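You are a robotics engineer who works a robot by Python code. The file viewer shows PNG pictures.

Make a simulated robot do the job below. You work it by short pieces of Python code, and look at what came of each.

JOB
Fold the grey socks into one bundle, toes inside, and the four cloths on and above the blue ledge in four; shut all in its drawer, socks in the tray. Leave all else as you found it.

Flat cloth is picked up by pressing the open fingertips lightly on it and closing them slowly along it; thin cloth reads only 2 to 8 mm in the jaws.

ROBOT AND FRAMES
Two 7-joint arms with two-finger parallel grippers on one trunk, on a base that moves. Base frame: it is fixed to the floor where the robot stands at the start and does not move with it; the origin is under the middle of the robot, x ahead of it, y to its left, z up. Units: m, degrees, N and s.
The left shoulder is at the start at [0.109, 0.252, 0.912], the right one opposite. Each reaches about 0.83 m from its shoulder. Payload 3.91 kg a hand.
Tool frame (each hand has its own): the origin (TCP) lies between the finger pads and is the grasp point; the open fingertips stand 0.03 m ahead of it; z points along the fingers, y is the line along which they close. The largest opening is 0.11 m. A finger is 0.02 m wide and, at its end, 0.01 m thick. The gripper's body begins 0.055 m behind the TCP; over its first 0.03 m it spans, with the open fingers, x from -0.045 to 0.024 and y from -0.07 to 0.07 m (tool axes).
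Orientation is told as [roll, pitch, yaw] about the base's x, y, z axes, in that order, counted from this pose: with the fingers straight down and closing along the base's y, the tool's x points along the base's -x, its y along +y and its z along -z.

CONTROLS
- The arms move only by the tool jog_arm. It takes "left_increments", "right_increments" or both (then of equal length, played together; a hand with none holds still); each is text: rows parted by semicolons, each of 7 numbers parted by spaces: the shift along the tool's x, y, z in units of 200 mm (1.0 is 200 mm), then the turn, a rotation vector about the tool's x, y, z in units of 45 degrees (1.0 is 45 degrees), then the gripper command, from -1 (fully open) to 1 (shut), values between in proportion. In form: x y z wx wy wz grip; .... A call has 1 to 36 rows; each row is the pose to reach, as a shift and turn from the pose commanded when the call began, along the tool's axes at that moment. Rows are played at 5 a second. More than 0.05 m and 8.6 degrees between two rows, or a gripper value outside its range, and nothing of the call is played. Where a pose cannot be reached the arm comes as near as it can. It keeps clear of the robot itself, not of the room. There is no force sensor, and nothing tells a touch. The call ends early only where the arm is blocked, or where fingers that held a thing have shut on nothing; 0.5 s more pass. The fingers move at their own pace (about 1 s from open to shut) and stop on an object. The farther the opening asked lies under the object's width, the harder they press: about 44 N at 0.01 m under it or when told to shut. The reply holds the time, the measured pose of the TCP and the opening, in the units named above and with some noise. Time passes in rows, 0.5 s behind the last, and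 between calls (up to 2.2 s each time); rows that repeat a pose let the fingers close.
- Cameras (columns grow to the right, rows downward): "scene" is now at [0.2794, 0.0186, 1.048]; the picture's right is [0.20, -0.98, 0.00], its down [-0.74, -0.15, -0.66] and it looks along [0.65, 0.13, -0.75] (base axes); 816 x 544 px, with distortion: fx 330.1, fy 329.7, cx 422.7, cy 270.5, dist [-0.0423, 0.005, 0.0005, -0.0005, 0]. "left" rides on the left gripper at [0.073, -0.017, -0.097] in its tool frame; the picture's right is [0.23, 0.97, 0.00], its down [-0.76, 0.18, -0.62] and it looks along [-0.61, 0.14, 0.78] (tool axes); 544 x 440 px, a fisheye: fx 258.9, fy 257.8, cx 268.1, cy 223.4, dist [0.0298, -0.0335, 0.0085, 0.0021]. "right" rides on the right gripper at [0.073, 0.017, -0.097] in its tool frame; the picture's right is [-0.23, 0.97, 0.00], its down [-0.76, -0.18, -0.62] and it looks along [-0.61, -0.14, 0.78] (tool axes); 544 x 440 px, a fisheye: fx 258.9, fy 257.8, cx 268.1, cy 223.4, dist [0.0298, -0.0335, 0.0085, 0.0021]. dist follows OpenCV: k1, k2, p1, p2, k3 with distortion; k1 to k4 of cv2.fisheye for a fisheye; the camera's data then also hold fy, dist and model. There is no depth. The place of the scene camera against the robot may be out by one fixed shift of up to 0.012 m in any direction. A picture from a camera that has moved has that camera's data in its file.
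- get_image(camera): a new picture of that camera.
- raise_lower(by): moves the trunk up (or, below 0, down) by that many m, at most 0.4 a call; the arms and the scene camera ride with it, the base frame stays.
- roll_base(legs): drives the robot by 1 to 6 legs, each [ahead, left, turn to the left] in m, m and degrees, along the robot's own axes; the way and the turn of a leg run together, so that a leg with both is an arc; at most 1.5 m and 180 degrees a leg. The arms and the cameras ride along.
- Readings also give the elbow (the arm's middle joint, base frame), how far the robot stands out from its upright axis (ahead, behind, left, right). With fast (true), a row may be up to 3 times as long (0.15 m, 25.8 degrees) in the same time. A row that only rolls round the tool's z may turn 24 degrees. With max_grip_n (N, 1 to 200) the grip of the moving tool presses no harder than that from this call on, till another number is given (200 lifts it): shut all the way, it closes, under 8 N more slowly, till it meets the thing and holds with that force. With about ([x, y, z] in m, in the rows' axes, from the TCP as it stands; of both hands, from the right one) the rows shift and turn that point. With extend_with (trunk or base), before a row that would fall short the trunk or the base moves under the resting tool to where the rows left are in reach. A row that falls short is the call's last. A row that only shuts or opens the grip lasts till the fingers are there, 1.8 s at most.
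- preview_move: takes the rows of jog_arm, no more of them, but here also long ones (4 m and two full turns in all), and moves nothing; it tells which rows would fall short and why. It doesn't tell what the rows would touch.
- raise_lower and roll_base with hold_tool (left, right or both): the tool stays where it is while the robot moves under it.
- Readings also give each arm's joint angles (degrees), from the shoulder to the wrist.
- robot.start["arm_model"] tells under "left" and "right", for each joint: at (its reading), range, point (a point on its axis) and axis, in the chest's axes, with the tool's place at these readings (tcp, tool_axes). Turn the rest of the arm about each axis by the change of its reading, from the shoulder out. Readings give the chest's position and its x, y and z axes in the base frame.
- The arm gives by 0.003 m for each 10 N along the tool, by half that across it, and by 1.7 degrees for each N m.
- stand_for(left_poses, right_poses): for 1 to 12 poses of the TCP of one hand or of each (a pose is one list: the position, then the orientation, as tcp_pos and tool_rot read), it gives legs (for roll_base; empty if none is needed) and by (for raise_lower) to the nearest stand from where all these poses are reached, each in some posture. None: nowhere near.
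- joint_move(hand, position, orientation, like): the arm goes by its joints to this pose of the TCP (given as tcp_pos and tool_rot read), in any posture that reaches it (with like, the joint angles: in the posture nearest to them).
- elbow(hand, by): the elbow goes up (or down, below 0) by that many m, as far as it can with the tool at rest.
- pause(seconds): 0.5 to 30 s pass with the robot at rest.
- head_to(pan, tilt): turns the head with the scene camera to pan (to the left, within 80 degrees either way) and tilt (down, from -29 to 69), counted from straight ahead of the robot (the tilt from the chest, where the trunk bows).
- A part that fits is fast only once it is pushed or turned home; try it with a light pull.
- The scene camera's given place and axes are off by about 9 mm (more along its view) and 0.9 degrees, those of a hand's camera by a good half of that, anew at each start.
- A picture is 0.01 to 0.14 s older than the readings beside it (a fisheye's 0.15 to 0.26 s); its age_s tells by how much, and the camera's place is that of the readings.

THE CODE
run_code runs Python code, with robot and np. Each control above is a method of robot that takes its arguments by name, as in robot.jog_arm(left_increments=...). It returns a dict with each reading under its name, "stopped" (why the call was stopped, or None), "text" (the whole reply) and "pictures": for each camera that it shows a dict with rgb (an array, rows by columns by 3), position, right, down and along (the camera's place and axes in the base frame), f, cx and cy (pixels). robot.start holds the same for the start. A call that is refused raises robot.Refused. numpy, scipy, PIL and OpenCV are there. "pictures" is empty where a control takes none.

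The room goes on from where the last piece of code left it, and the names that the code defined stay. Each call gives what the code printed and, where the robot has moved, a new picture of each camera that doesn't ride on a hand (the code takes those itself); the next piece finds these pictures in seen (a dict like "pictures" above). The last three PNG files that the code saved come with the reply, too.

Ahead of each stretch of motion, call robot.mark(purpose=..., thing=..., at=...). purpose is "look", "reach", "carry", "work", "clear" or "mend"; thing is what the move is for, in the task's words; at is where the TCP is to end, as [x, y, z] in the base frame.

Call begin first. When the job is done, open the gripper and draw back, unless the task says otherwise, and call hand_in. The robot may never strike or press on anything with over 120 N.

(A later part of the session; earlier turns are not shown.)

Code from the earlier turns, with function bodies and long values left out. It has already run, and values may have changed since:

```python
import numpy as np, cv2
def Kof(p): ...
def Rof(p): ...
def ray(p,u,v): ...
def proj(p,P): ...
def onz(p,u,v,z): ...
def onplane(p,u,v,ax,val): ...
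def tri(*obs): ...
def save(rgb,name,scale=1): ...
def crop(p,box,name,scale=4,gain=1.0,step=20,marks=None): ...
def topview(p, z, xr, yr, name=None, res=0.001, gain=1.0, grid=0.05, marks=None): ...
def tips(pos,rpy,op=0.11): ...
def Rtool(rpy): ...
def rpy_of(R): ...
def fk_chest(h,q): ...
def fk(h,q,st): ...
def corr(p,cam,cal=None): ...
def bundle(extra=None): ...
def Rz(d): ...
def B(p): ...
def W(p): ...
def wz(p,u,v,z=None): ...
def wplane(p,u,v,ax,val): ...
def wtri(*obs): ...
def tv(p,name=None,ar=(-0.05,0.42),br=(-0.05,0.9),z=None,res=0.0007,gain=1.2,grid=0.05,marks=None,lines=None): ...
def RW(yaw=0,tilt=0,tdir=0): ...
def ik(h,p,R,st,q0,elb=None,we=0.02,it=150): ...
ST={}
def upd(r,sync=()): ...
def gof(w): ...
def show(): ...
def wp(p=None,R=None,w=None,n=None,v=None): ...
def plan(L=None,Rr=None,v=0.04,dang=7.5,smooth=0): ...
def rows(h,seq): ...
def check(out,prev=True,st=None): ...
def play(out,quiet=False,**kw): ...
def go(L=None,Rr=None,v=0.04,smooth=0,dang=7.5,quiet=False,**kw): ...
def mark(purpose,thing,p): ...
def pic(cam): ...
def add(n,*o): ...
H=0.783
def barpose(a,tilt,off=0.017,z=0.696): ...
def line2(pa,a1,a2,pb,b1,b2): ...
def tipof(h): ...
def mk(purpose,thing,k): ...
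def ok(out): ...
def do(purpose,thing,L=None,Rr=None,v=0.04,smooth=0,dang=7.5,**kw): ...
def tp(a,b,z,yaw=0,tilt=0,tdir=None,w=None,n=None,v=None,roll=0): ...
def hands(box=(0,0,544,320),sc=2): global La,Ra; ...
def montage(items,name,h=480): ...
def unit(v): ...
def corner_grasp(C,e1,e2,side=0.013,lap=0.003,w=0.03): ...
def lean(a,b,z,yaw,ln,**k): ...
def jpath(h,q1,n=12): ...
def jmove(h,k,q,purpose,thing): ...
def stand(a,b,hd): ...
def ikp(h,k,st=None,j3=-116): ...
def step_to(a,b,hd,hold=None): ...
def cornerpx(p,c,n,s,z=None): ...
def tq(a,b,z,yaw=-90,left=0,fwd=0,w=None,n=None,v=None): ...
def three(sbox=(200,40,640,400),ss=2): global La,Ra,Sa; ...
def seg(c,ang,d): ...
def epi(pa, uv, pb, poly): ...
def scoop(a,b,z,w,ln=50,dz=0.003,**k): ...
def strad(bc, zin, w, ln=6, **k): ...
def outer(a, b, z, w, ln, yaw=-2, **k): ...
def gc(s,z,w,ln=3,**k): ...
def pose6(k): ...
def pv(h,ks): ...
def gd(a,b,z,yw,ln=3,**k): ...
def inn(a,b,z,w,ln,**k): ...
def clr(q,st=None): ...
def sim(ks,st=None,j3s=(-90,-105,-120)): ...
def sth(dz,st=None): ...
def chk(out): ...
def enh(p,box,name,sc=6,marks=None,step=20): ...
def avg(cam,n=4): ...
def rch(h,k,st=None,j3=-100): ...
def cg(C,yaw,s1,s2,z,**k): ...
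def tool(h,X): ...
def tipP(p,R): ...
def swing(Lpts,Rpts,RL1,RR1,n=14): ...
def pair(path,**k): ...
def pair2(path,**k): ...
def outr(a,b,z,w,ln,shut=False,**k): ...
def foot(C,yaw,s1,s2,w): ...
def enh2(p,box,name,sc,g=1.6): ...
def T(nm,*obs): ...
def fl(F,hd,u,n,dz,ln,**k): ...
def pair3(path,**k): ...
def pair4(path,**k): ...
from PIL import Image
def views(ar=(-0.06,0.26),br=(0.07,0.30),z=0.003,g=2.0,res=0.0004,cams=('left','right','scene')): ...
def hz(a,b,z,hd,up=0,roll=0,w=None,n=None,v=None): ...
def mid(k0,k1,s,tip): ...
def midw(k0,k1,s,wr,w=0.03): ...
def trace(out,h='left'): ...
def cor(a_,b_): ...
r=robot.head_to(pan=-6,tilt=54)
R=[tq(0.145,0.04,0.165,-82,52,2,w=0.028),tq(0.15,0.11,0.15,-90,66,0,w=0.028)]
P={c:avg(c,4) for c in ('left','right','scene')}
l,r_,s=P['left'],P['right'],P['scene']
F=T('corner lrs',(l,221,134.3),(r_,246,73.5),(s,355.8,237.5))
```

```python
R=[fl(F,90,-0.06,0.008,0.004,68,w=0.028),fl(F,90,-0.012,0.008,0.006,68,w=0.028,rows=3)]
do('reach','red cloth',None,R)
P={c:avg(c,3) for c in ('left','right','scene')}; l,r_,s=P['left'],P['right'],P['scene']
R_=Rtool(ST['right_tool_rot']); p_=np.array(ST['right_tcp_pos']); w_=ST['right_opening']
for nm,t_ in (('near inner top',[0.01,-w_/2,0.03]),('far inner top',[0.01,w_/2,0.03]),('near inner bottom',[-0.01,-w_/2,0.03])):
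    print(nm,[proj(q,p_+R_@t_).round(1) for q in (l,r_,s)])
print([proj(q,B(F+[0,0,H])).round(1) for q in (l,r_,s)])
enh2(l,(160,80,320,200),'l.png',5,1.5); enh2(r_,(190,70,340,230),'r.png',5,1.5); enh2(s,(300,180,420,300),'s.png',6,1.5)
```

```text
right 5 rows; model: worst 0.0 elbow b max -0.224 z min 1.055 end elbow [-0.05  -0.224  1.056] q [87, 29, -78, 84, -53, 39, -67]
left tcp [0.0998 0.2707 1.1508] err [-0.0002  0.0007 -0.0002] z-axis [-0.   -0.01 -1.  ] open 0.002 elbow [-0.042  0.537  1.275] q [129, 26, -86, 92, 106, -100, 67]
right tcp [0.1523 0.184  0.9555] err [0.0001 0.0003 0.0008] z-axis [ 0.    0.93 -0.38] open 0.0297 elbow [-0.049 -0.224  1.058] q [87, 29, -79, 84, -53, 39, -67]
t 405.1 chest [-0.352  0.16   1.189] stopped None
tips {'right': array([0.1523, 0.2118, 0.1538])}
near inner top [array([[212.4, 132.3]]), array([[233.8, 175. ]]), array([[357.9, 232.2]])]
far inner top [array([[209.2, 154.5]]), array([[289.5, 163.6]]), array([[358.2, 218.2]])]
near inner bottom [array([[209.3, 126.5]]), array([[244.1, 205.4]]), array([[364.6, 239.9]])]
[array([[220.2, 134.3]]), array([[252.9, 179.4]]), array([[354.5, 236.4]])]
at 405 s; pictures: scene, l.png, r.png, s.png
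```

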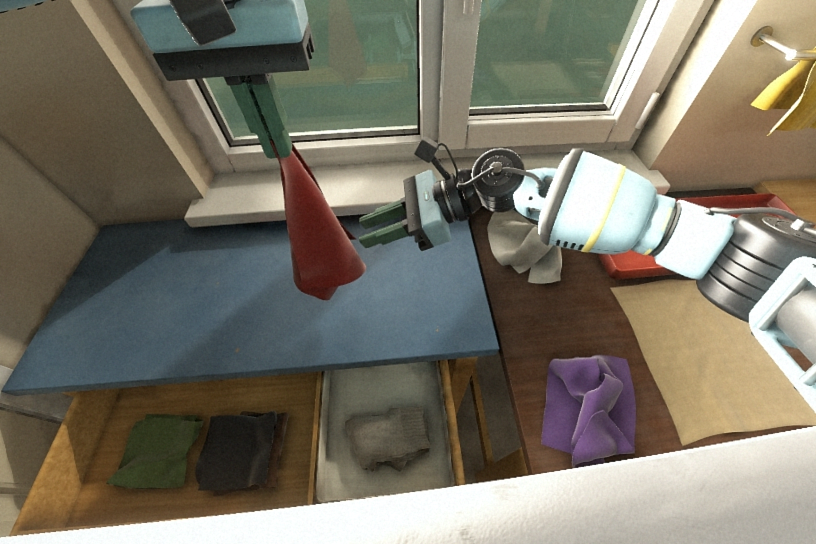

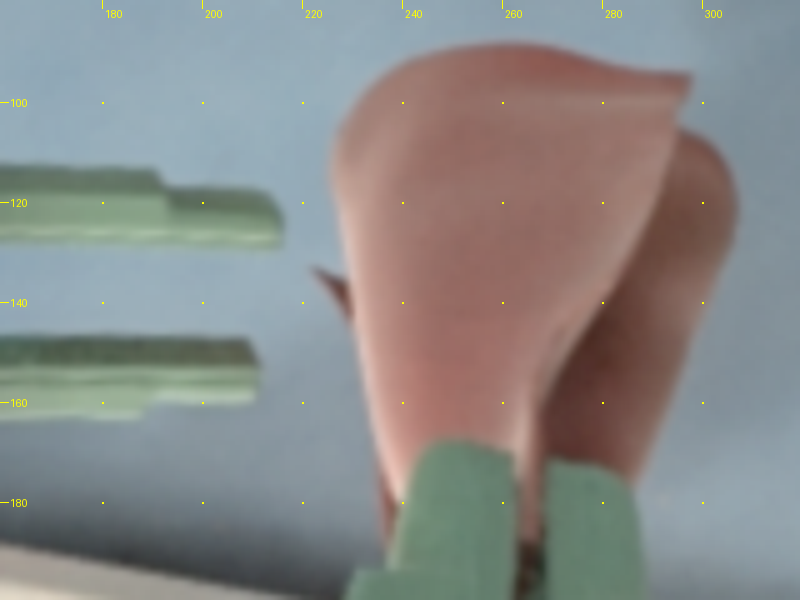

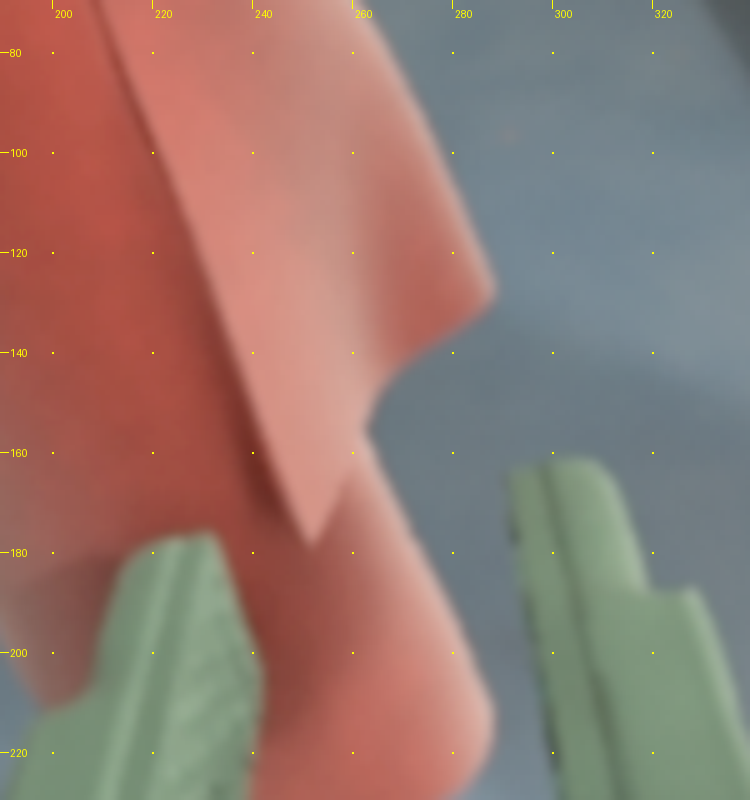

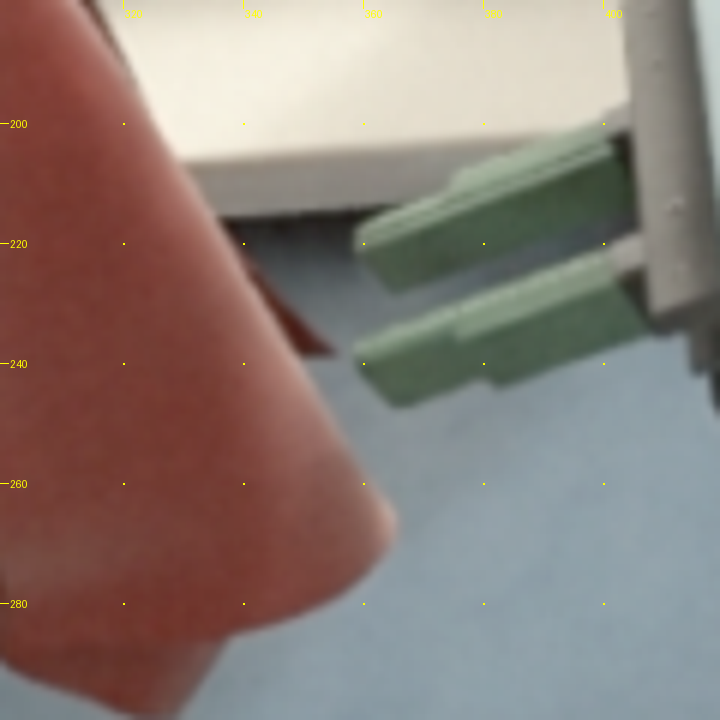

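```python
F2=T('corner',(l,218.5,135.5),(r_,252.3,179),(s,355,235.5)); print(tool('right',F2+[0,0,H]))
R=[fl(F2,90,0.004,0.009,0.007,68,w=0.028,rows=2),fl(F2,90,0.021,0.009,0.002,68,w=0.028,rows=2)]
do('reach','red cloth',None,R)
P={c:avg(c,3) for c in ('left','right','scene')}; l,r_,s=P['left'],P['right'],P['scene']
enh2(l,(160,80,320,200),'l.png',5,1.5); enh2(r_,(190,90,340,250),'r.png',5,1.5); enh2(s,(290,180,410,300),'s.png',6,1.5)
```

```text
corner [0.1446 0.2222 0.1567] [0.0008 0.0003 0.0006] dist 0.193
[-0.0003 -0.0078  0.0413]
right 4 rows; model: worst 0.0 elbow b max -0.199 z min 1.056 end elbow [-0.039 -0.199  1.056] q [88, 25, -80, 81, -54, 37, -66]
left tcp [0.0998 0.2707 1.1507] err [-0.0002  0.0007 -0.0003] z-axis [-0.   -0.01 -1.  ] open 0.002 elbow [-0.042  0.537  1.275] q [129, 26, -86, 92, 106, -100, 67]
right tcp [0.1536 0.2156 0.9531] err [0.     0.0002 0.0002] z-axis [ 0.    0.93 -0.38] open 0.0297 elbow [-0.039 -0.199  1.056] q [88, 25, -80, 82, -54, 37, -65]
t 406.9 chest [-0.352  0.16   1.189] stopped None
tips {'right': array([0.1537, 0.2433, 0.1514])}
at 408 s; pictures: scene, l.png, r.png, s.png
```

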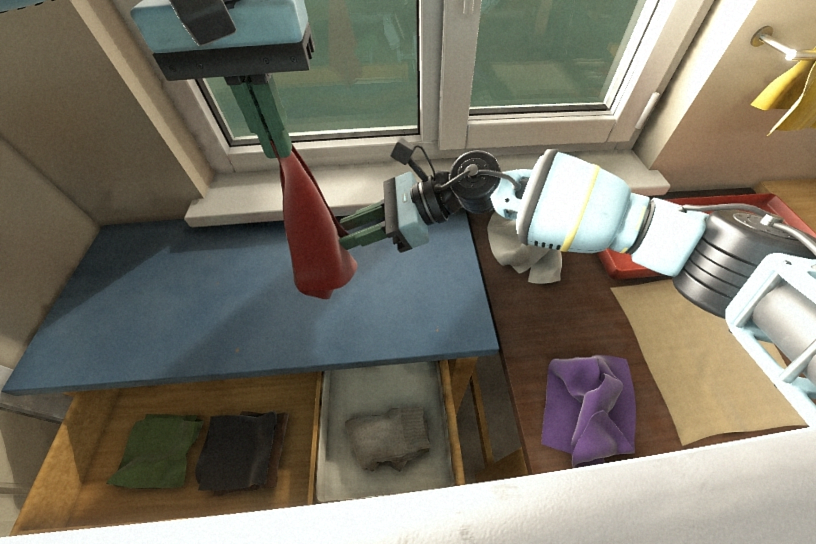

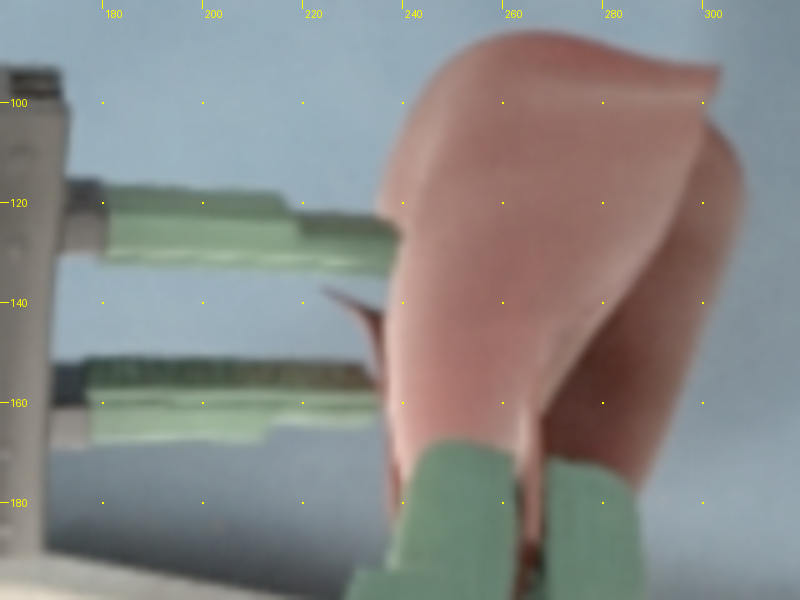

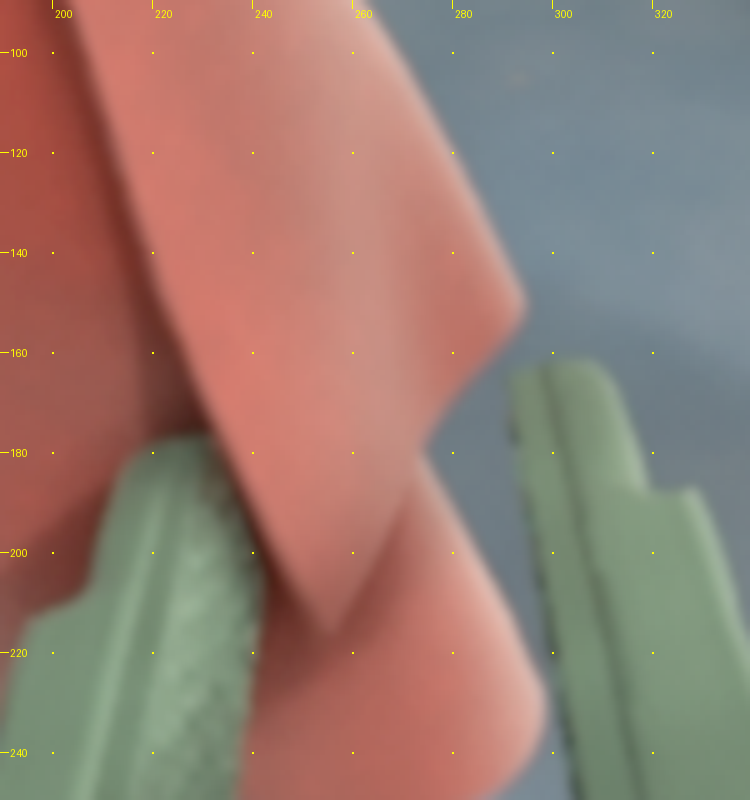

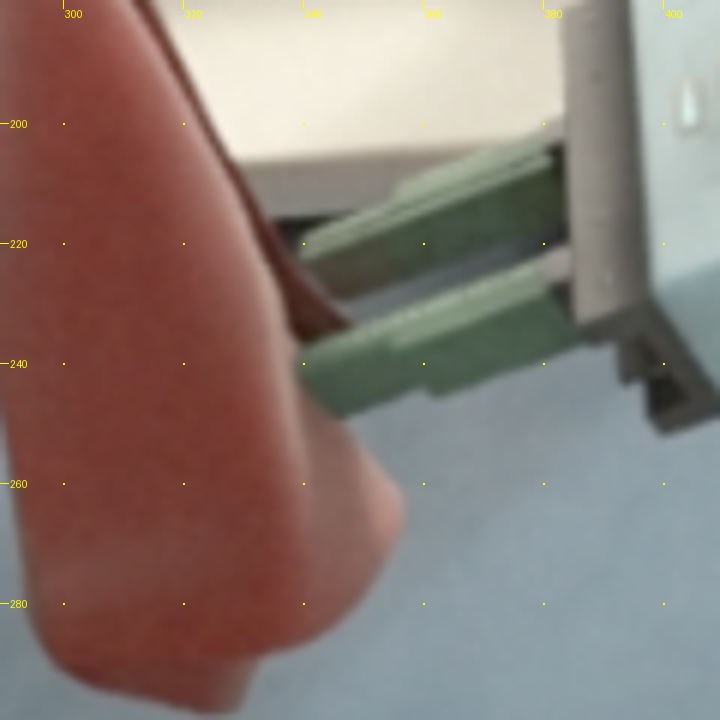

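```python
R=[fl(F2,90,0.021,0.010,0.003,68,w=0.0,rows=2)]
do('reach','red cloth',None,R)
P={c:avg(c,3) for c in ('left','right','scene')}; l,r_,s=P['left'],P['right'],P['scene']
enh2(l,(160,80,320,200),'l.png',5,1.5); enh2(r_,(190,90,340,250),'r.png',5,1.5); enh2(s,(290,180,410,300),'s.png',6,1.5)
```

```text
right 2 rows; model: worst 0.0 elbow b max -0.199 z min 1.056 end elbow [-0.039 -0.199  1.056] q [88, 25, -80, 81, -54, 38, -66]
left tcp [0.0998 0.2707 1.1508] err [-0.0002  0.0007 -0.0002] z-axis [-0.   -0.01 -1.  ] open 0.002 elbow [-0.042  0.537  1.275] q [129, 26, -86, 92, 106, -100, 67]
right tcp [0.1547 0.215  0.9543] err [ 0.0001 -0.0004  0.0004] z-axis [ 0.    0.93 -0.38] open 0.0017 elbow [-0.039 -0.199  1.057] q [88, 25, -80, 81, -54, 37, -65]
t 408.6 chest [-0.352  0.16   1.189] stopped None
tips {'right': array([0.1549, 0.2428, 0.1526])}
at 410 s; pictures: scene, l.png, r.png, s.png
```

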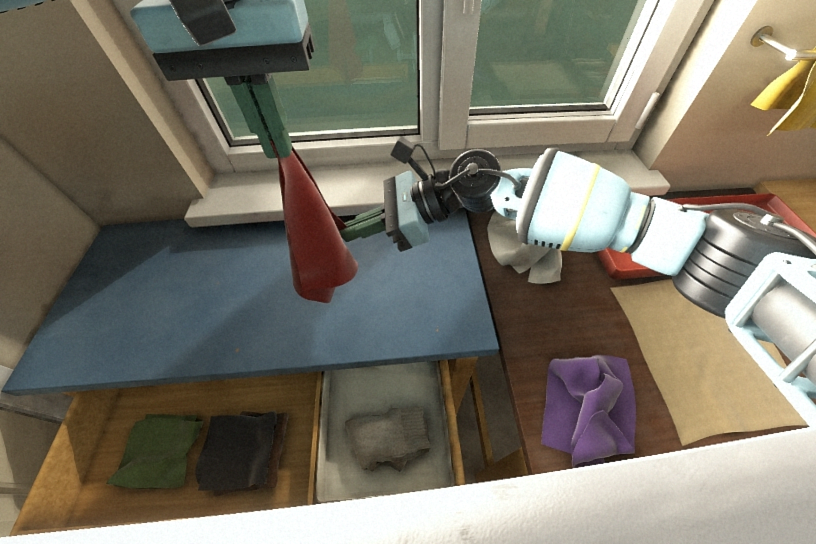

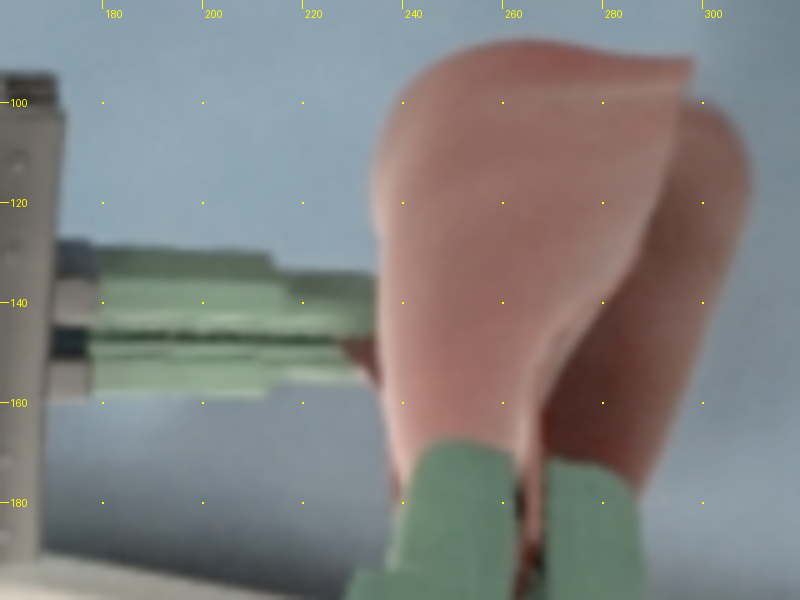

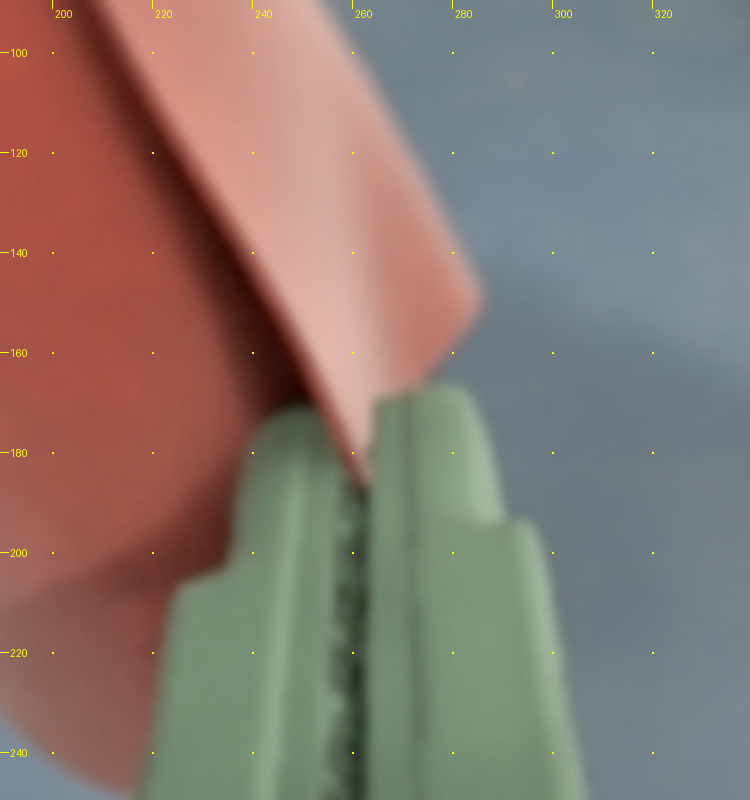

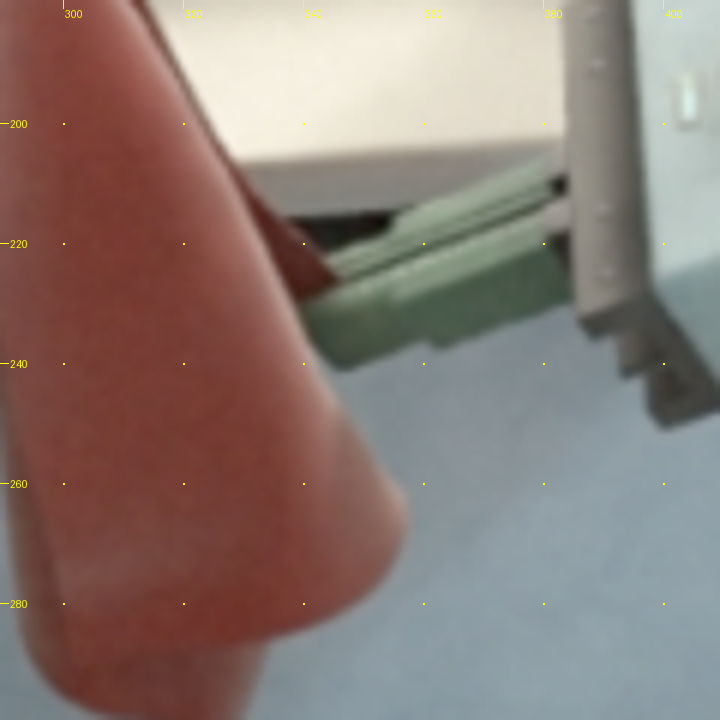

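```python
RL1=tq(0,0,0,0,0,6)['R']; RR1=tq(0,0,0,0,15,24)['R']
out=swing([(0.05,0.268,0.305),(0.004,0.265,0.255)],[(0.198,0.248,0.205),(0.211,0.265,0.255)],RL1,RR1,n=16)
print(ok(out)); chk(out)
def armgap(out):
    q={h:ST[h+'_joint angles'] for h in ('left','right')}; res=[]
    n=max(len(v) for v in out.values())
    for i in range(n):
        S={}
        for h in q:
            if h in out: p,R,g=out[h][min(i,len(out[h])-1)]; q[h]=ik(h,p,R,ST,q[h],it=40)[0]
            t,Rt,pts,_=fk(h,q[h],ST); S[h]=np.vstack([np.linspace(pts[3],pts[5],20),np.linspace(pts[5],t-0.06*Rt[:,2],10)])
        res.append(np.linalg.norm(S['left'][:,None]-S['right'][None],axis=2).min())
    return np.round(res,3)
print(armgap(out))
# gap at the earlier block
qa={'left':[107,20,-116,110,72,-54,103],'right':[102,-11,-112,57,-116,70,-106]}; S={}
for h in qa:
    t,Rt,pts,_=fk(h,qa[h],ST); S[h]=np.vstack([np.linspace(pts[3],pts[5],20),np.linspace(pts[5],t-0.06*Rt[:,2],10)])
print('blocked at',np.linalg.norm(S['left'][:,None]-S['right'][None],axis=2).min())
```

```text
left turn 6.0
right turn 115.0
[0.094 0.27  0.335] [0.162 0.243 0.165] sep 0.185 cam-edge 0.099 cam-L 0.143
[0.087 0.27  0.331] [0.168 0.243 0.171] sep 0.182 cam-edge 0.096 cam-L 0.137
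[0.081 0.269 0.328] [0.174 0.244 0.176] sep 0.180 cam-edge 0.093 cam-L 0.132
[0.074 0.269 0.324] [0.18  0.244 0.182] sep 0.179 cam-edge 0.090 cam-L 0.128
[0.068 0.269 0.319] [0.185 0.245 0.187] sep 0.178 cam-edge 0.088 cam-L 0.125
[0.062 0.269 0.315] [0.19  0.246 0.193] sep 0.178 cam-edge 0.086 cam-L 0.122
[0.056 0.268 0.31 ] [0.194 0.247 0.199] sep 0.179 cam-edge 0.084 cam-L 0.119
[0.05  0.268 0.305] [0.198 0.248 0.205] sep 0.180 cam-edge 0.082 cam-L 0.116
[0.044 0.268 0.3  ] [0.201 0.249 0.211] sep 0.181 cam-edge 0.080 cam-L 0.113
[0.038 0.267 0.294] [0.204 0.251 0.217] sep 0.184 cam-edge 0.079 cam-L 0.110
[0.032 0.267 0.288] [0.206 0.253 0.223] sep 0.186 cam-edge 0.077 cam-L 0.107
[0.026 0.267 0.282] [0.208 0.255 0.229] sep 0.190 cam-edge 0.076 cam-L 0.105
[0.021 0.266 0.276] [0.21  0.257 0.236] sep 0.193 cam-edge 0.074 cam-L 0.103
[0.015 0.266 0.269] [0.211 0.26  0.242] sep 0.197 cam-edge 0.073 cam-L 0.101
[0.01  0.265 0.262] [0.211 0.262 0.248] sep 0.202 cam-edge 0.071 cam-L 0.099
[0.004 0.265 0.255] [0.211 0.265 0.255] sep 0.207 cam-edge 0.069 cam-L 0.098
left 16 rows; model: worst 0.0 elbow b max 0.572 z min 1.248 end elbow [-0.052  0.572  1.248] q [125, 33, -90, 123, 97, -90, 89]
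right 16 rows; model: worst 0.0 elbow b max -0.067 z min 1.07 end elbow [-0.005 -0.067  1.253] q [125, 2, -100, 73, -93, 64, -104]
True
lever, wall clearance [0.245 0.213]
[0.256 0.247 0.238 0.23  0.222 0.214 0.207 0.2   0.194 0.188 0.183 0.179
 0.175 0.167 0.158 0.149]
blocked at 0.0909288720012112
at 410 s; pictures: scene
```

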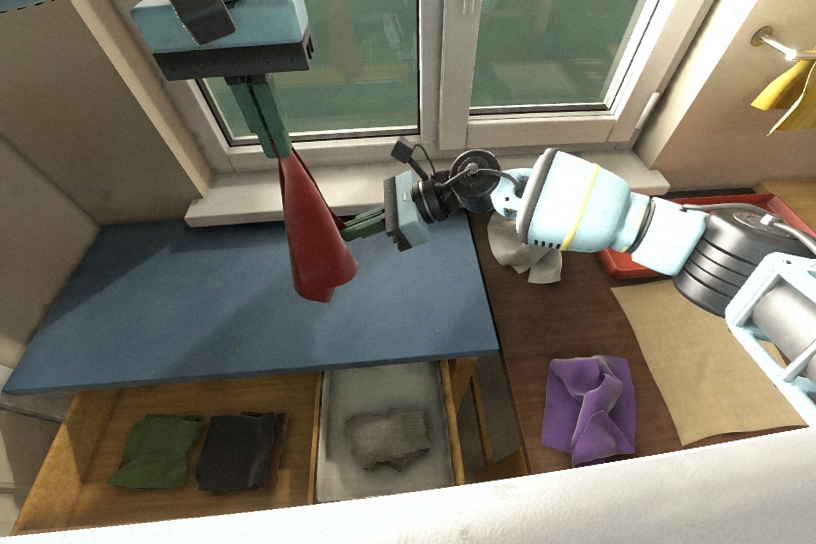

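```python
mark('work','red cloth',out['right'][-1][0]) if False else robot.mark(purpose='work',thing='red cloth',at=[float(x) for x in out['right'][-1][0]])
play(out)
P={c:avg(c,3) for c in ('left','right','scene')}; l,r_,s=P['left'],P['right'],P['scene']
Image.fromarray(np.hstack([l['rgb'],r_['rgb']])).resize((1632,660)).save('h.png'); enh2(s,(220,120,460,400),'s.png',3,1.4)
```

```text
left tcp [0.0003 0.265  1.0678] err [-0.0005  0.     -0.    ] z-axis [ 0.1  -0.   -0.99] open 0.002 elbow [-0.052  0.572  1.248] q [125, 33, -89, 123, 98, -90, 90]
right tcp [0.1996 0.2578 1.0648] err [ 0.0005 -0.0001  0.0002] z-axis [ 0.4   0.24 -0.89] open 0.0017 elbow [-0.004 -0.067  1.253] q [126, 2, -100, 74, -94, 64, -104]
t 413.4 chest [-0.352  0.16   1.188] stopped None
at 415 s; pictures: scene, h.png, s.png
```

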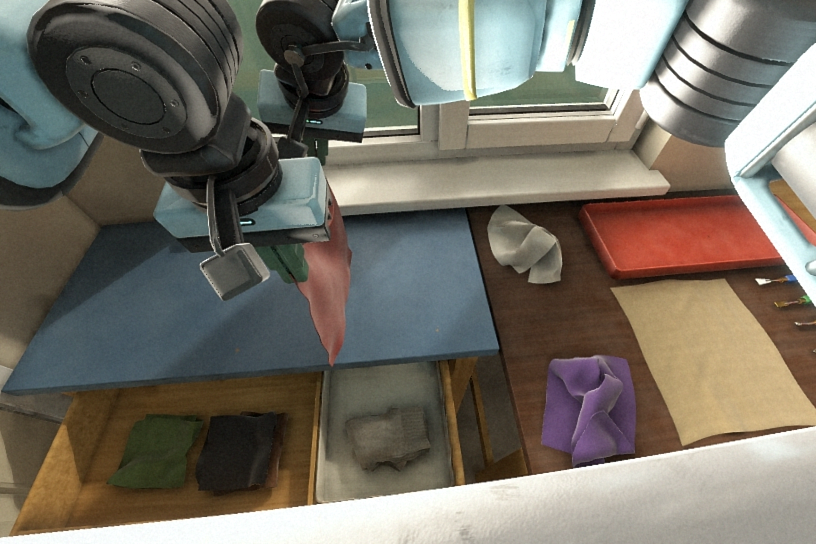

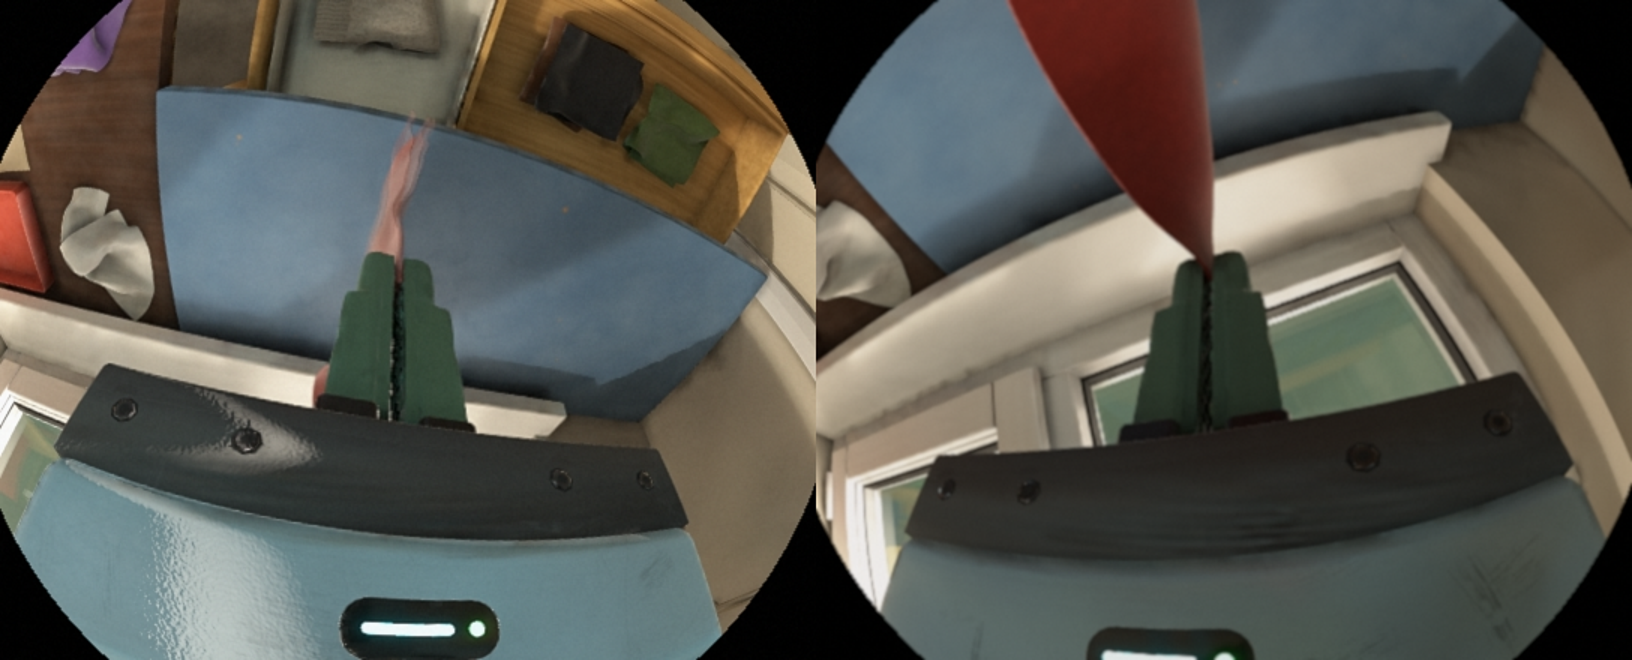

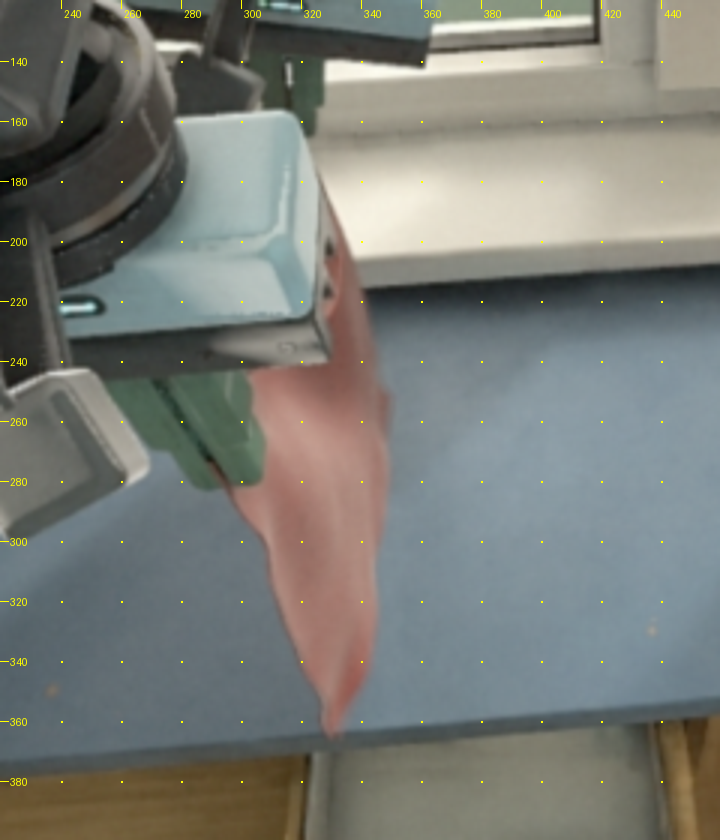

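```python
P={c:avg(c,4) for c in ('left','right','scene')}; l,r_,s=P['left'],P['right'],P['scene']
enh2(l,(190,60,330,290),'l.png',4,1.5); enh2(r_,(110,0,310,210),'r.png',4,1.6); enh2(s,(270,160,380,380),'s.png',4,1.4)
tl=tipof('left'); tr=tipof('right'); print(tl,tr)
```

```text
[0.0034 0.2649 0.2541] [0.2116 0.2649 0.252 ]
at 415 s; pictures: l.png, r.png, s.png
```

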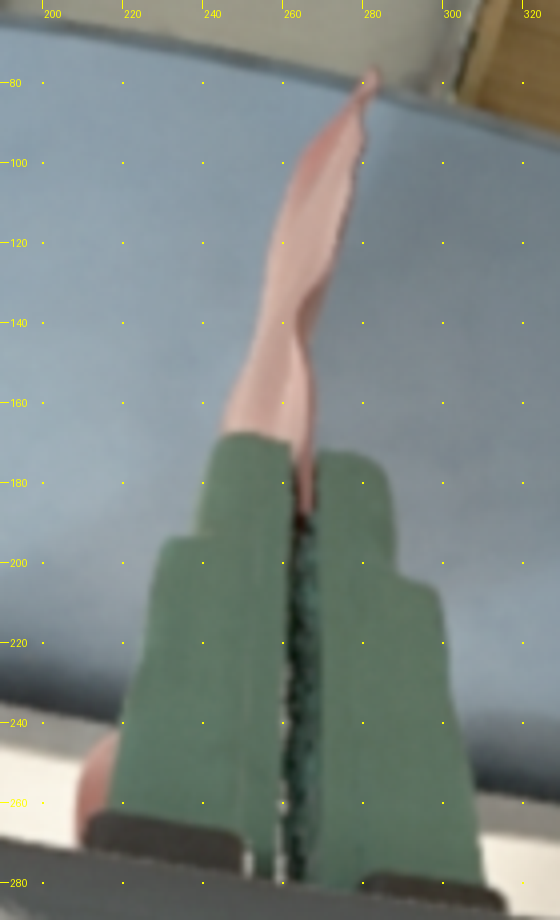

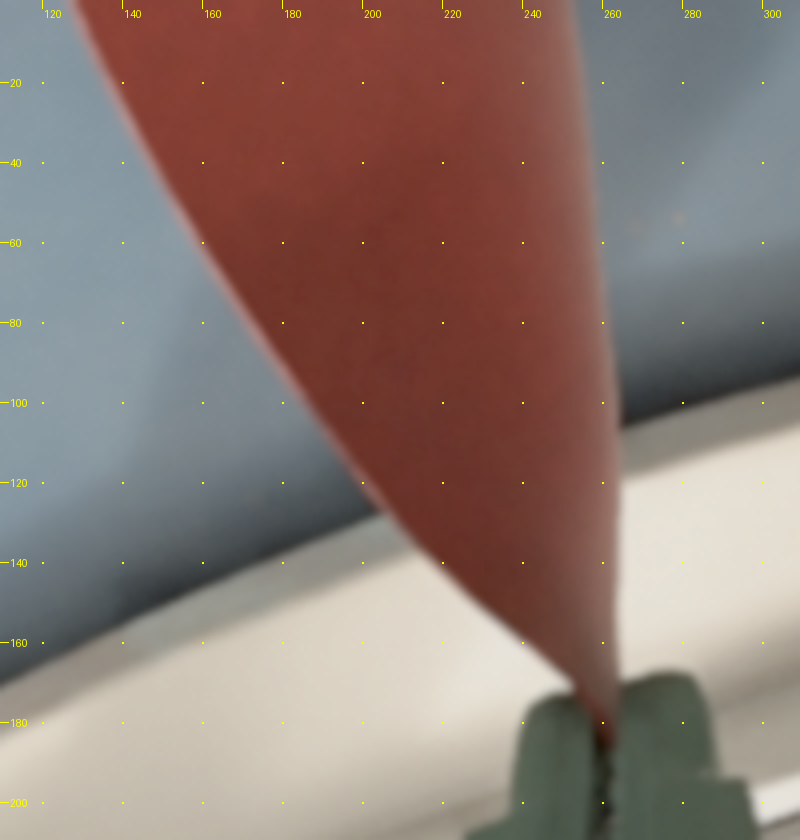

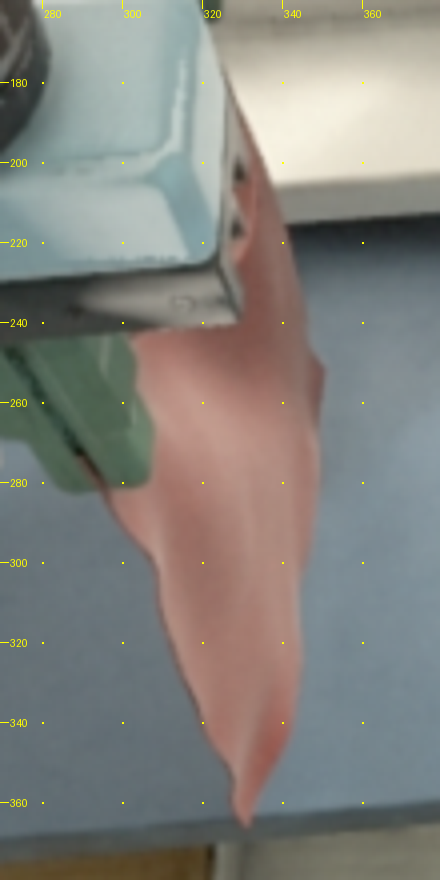

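```python
print('near bottom',wplane(l,283.5,76,2,H+0.03)-[0,0,H],wplane(s,331,366,2,H+0.03)-[0,0,H], wtri((l,283.5,76),(s,331,366)))
print('far bottom',wplane(s,350.5,252,2,H+0.025)-[0,0,H])
for uv in ((250,168),(220,141),(190,103),(160,62),(128,0)): print('r top edge',[ (wplane(r_,*uv,2,H+z)-[0,0,H]).round(3) for z in (0.25,0.26)])
print('l bow',[ (wplane(l,208.5,262,2,H+z)-[0,0,H]).round(3) for z in (0.25,0.26)])
print('s bow',[ (wplane(s,333,208,2,H+z)-[0,0,H]).round(3) for z in (0.25,0.26)])
```

```text
near bottom [-0.0129  0.2796  0.03  ] [-0.014   0.2785  0.03  ] (array([-0.0116,  0.2801,  0.8065]), array([0., 0.]))
far bottom [0.2209 0.2541 0.025 ]
r top edge [array([0.201, 0.26 , 0.25 ]), array([0.19, 0.26, 0.26])]
r top edge [array([0.177, 0.251, 0.25 ]), array([0.169, 0.252, 0.26 ])]
r top edge [array([0.153, 0.246, 0.25 ]), array([0.147, 0.247, 0.26 ])]
r top edge [array([0.132, 0.242, 0.25 ]), array([0.129, 0.244, 0.26 ])]
r top edge [array([0.107, 0.241, 0.25 ]), array([0.106, 0.243, 0.26 ])]
l bow [array([0.091, 0.241, 0.25 ]), array([0.077, 0.242, 0.26 ])]
s bow [array([0.108, 0.234, 0.25 ]), array([0.097, 0.232, 0.26 ])]
at 415 s; pictures: none, as the robot has not moved
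```

```python
aL,aR=0.003,0.216
path=[(0.265,0.232,0,5,15,24),(0.24,0.212,3,5,16,24),(0.19,0.172,6,4,17,23),(0.13,0.122,9,3,18,22),(0.07,0.082,10,2,18,21),(0.047,0.072,8,2,16,21)]
L,R=pair(path)
out=plan(L,R,smooth=1,v=0.025); print(ok(out)); chk(out); print(armgap(out))
```

```text
left 14 rows; model: worst 0.0 elbow b max 0.569 z min 1.144 end elbow [-0.019  0.316  1.144] q [107, -13, -104, 80, 85, -85, 93]
right 14 rows; model: worst 0.0 elbow b max -0.069 z min 1.168 end elbow [-0.031 -0.241  1.168] q [112, 32, -111, 91, -104, 46, -113]
True
lever, wall clearance [0.24  0.216]
[0.15  0.151 0.149 0.149 0.148 0.146 0.145 0.144 0.143 0.141 0.139 0.136
 0.134 0.132]
at 415 s; pictures: scene
```

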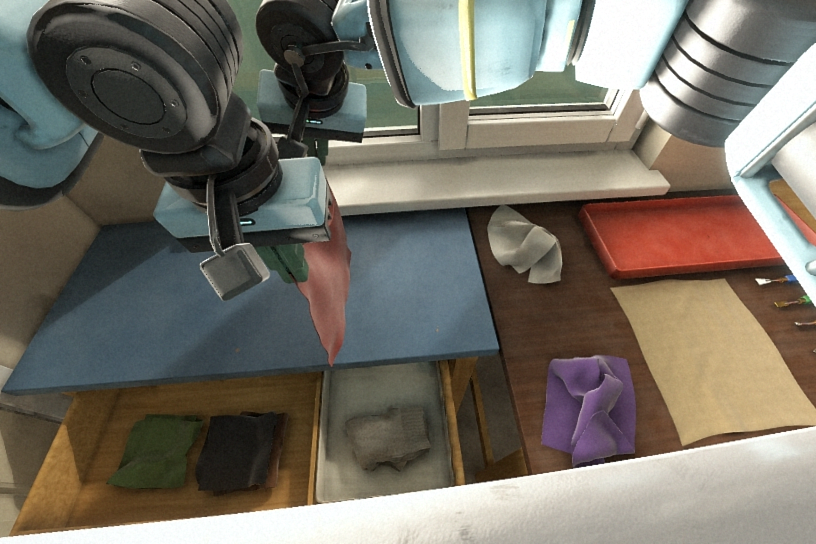

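```python
do('work','red cloth',L,R,smooth=1,v=0.025)
P=views(ar=(-0.06,0.26),br=(0.03,0.30),z=0.002,g=1.5); l,r_,s=P['left'],P['right'],P['scene']
Image.fromarray(np.hstack([l['rgb'],r_['rgb']])).resize((1632,660)).save('h.png')
```

```text
left 14 rows; model: worst 0.0 elbow b max 0.569 z min 1.144 end elbow [-0.019  0.316  1.144] q [107, -13, -104, 80, 85, -85, 93]
right 14 rows; model: worst 0.0 elbow b max -0.069 z min 1.168 end elbow [-0.031 -0.241  1.168] q [112, 32, -111, 91, -104, 46, -113]
left tcp [0.0016 0.0428 0.8846] err [-0.0004  0.     -0.0001] z-axis [ 0.04  0.14 -0.99] open 0.002 elbow [-0.02   0.317  1.141] q [106, -12, -103, 80, 84, -86, 93]
right tcp [0.2057 0.039  0.886 ] err [ 0.0001 -0.0003  0.0009] z-axis [ 0.35  0.26 -0.9 ] open 0.0017 elbow [-0.031 -0.24   1.172] q [113, 32, -112, 91, -103, 45, -113]
t 418.5 chest [-0.352  0.16   1.189] stopped None
tips {'left': array([0.0027, 0.047 , 0.0716]), 'right': array([0.2161, 0.0468, 0.0732])}
at 419 s; pictures: scene, h.png
```

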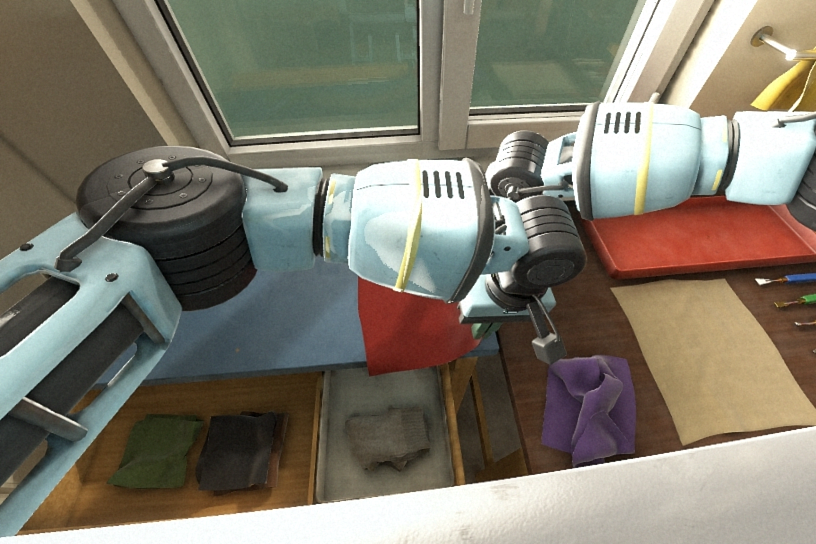

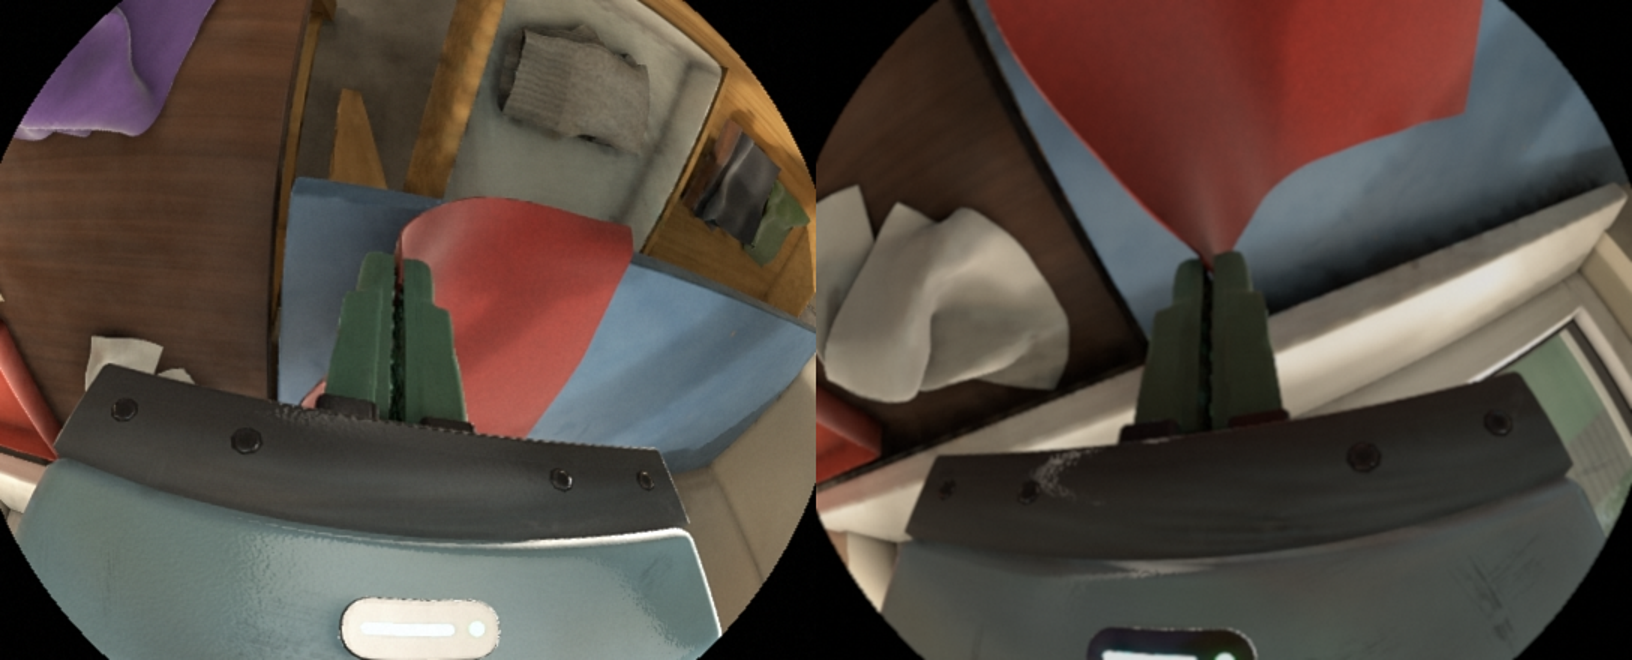

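```python
P=views(ar=(-0.06,0.26),br=(0.03,0.30),z=0.002,g=1.5); l,r_,s=P['left'],P['right'],P['scene']
im=Image.open('tv.png'); im.resize((im.width*4//5,im.height*4//5)).save('tv2.png')
enh2(l,(180,110,440,300),'l.png',4,1.4)
```

```text
at 419 s; pictures: tv2.png, l.png
```

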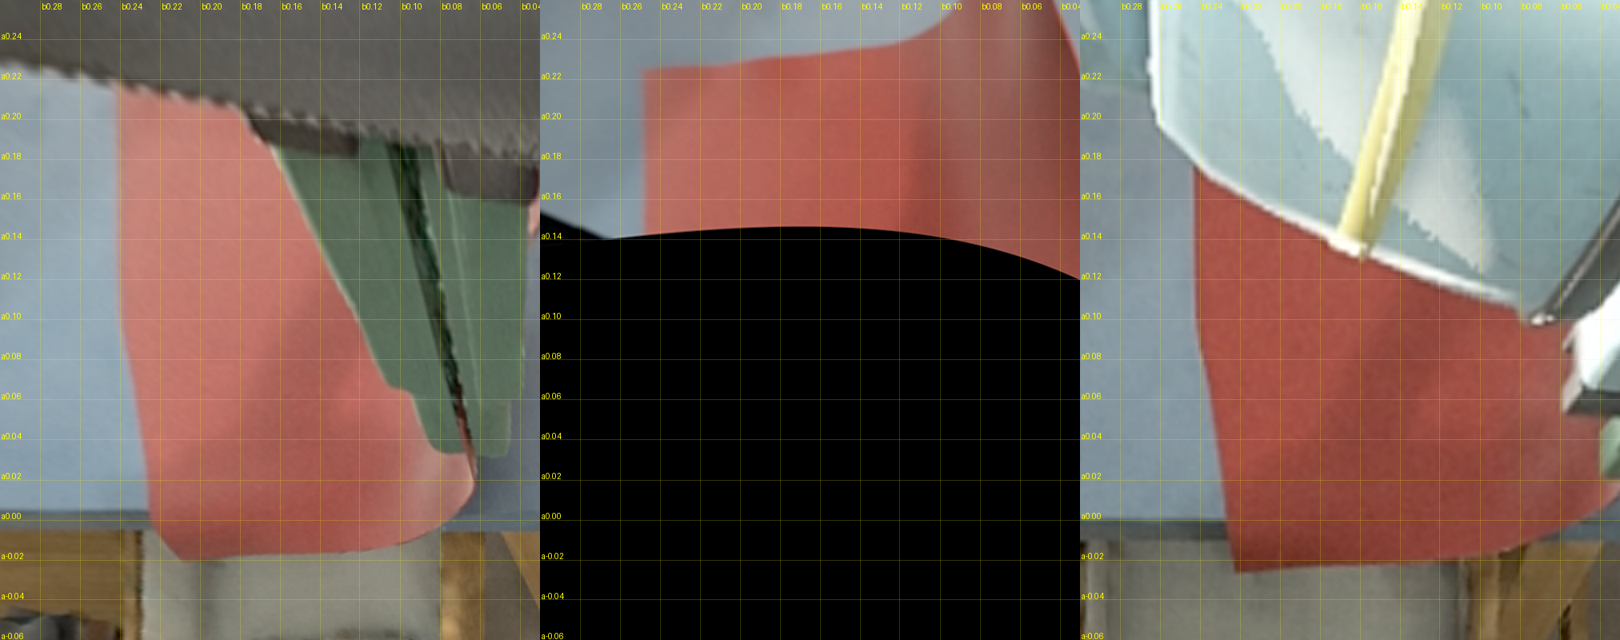

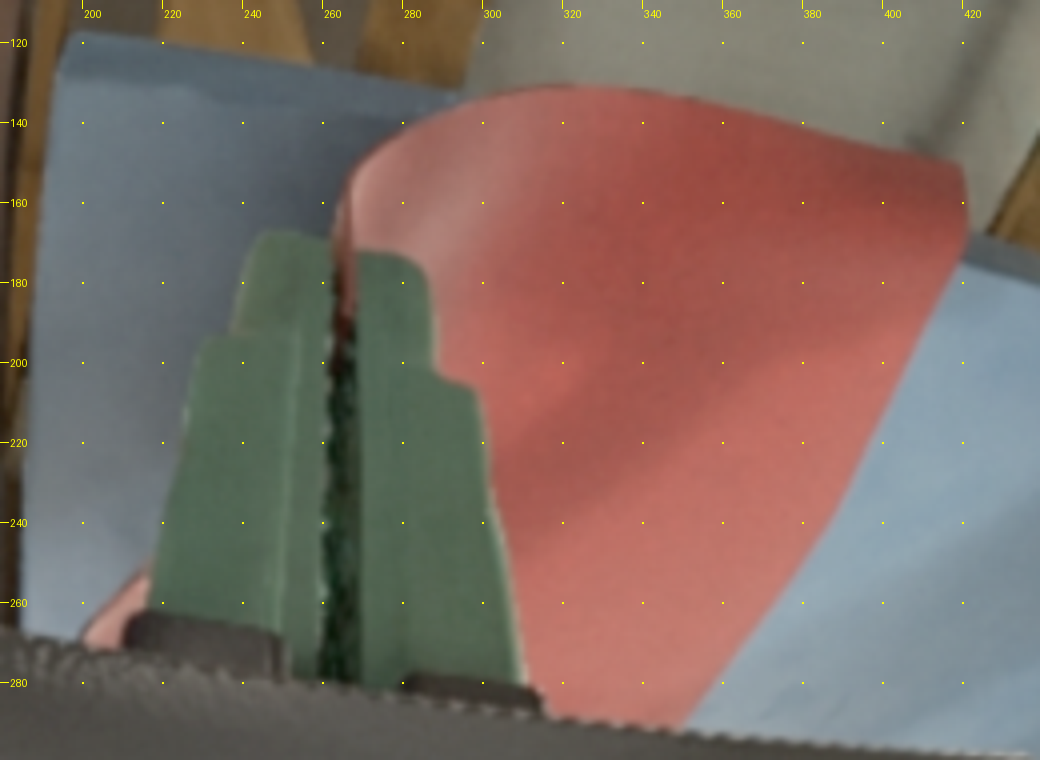

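```python
for uv in ((245,165),(205,125),(160,72),(117,15)): print('r top edge',[ (wplane(r_,*uv,2,H+z)-[0,0,H]).round(3) for z in (0.07,0.08)])
print('l bow',[ (wplane(l,200,270,2,H+z)-[0,0,H]).round(3) for z in (0.07,0.08)])
path=[(1,(0.000,0.085,0.088,0,4),(0.216,0.090,0.092,8,21)),
      (3,(-0.004,0.135,0.074,-7,5),(0.212,0.149,0.078,0,22)),
      (5,(-0.007,0.176,0.042,-13,6),(0.208,0.198,0.046,-7,22)),
      (5,(-0.008,0.194,0.012,-16,6),(0.206,0.219,0.016,-10,22))]
for y,a_,b_ in path: print(np.linalg.norm(np.array(a_[:3])-b_[:3]).round(4))
L,R=pair4(path)
out=plan(L,R,smooth=1,v=0.022); print(ok(out)); chk(out); print(armgap(out))
```

```text
r top edge [array([0.203, 0.04 , 0.07 ]), array([0.194, 0.04 , 0.08 ])]
r top edge [array([0.172, 0.03 , 0.07 ]), array([0.166, 0.03 , 0.08 ])]
r top edge [array([0.142, 0.022, 0.07 ]), array([0.138, 0.023, 0.08 ])]
r top edge [array([0.114, 0.017, 0.07 ]), array([0.114, 0.018, 0.08 ])]
l bow [array([0.086, 0.018, 0.07 ]), array([0.073, 0.018, 0.08 ])]
0.2161
0.2165
0.2162
0.2155
left 11 rows; model: worst 0.0 elbow b max 0.548 z min 1.099 end elbow [-0.043  0.548  1.099] q [98, 28, -108, 117, 60, -59, 101]
right 11 rows; model: worst 0.0 elbow b max 0.011 z min 1.127 end elbow [-0.017  0.011  1.127] q [105, -13, -118, 53, -105, 67, -108]
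True
lever, wall clearance [0.189 0.237]
[0.136 0.14  0.144 0.144 0.144 0.143 0.143 0.142 0.141 0.139 0.137]
at 419 s; pictures: scene
```

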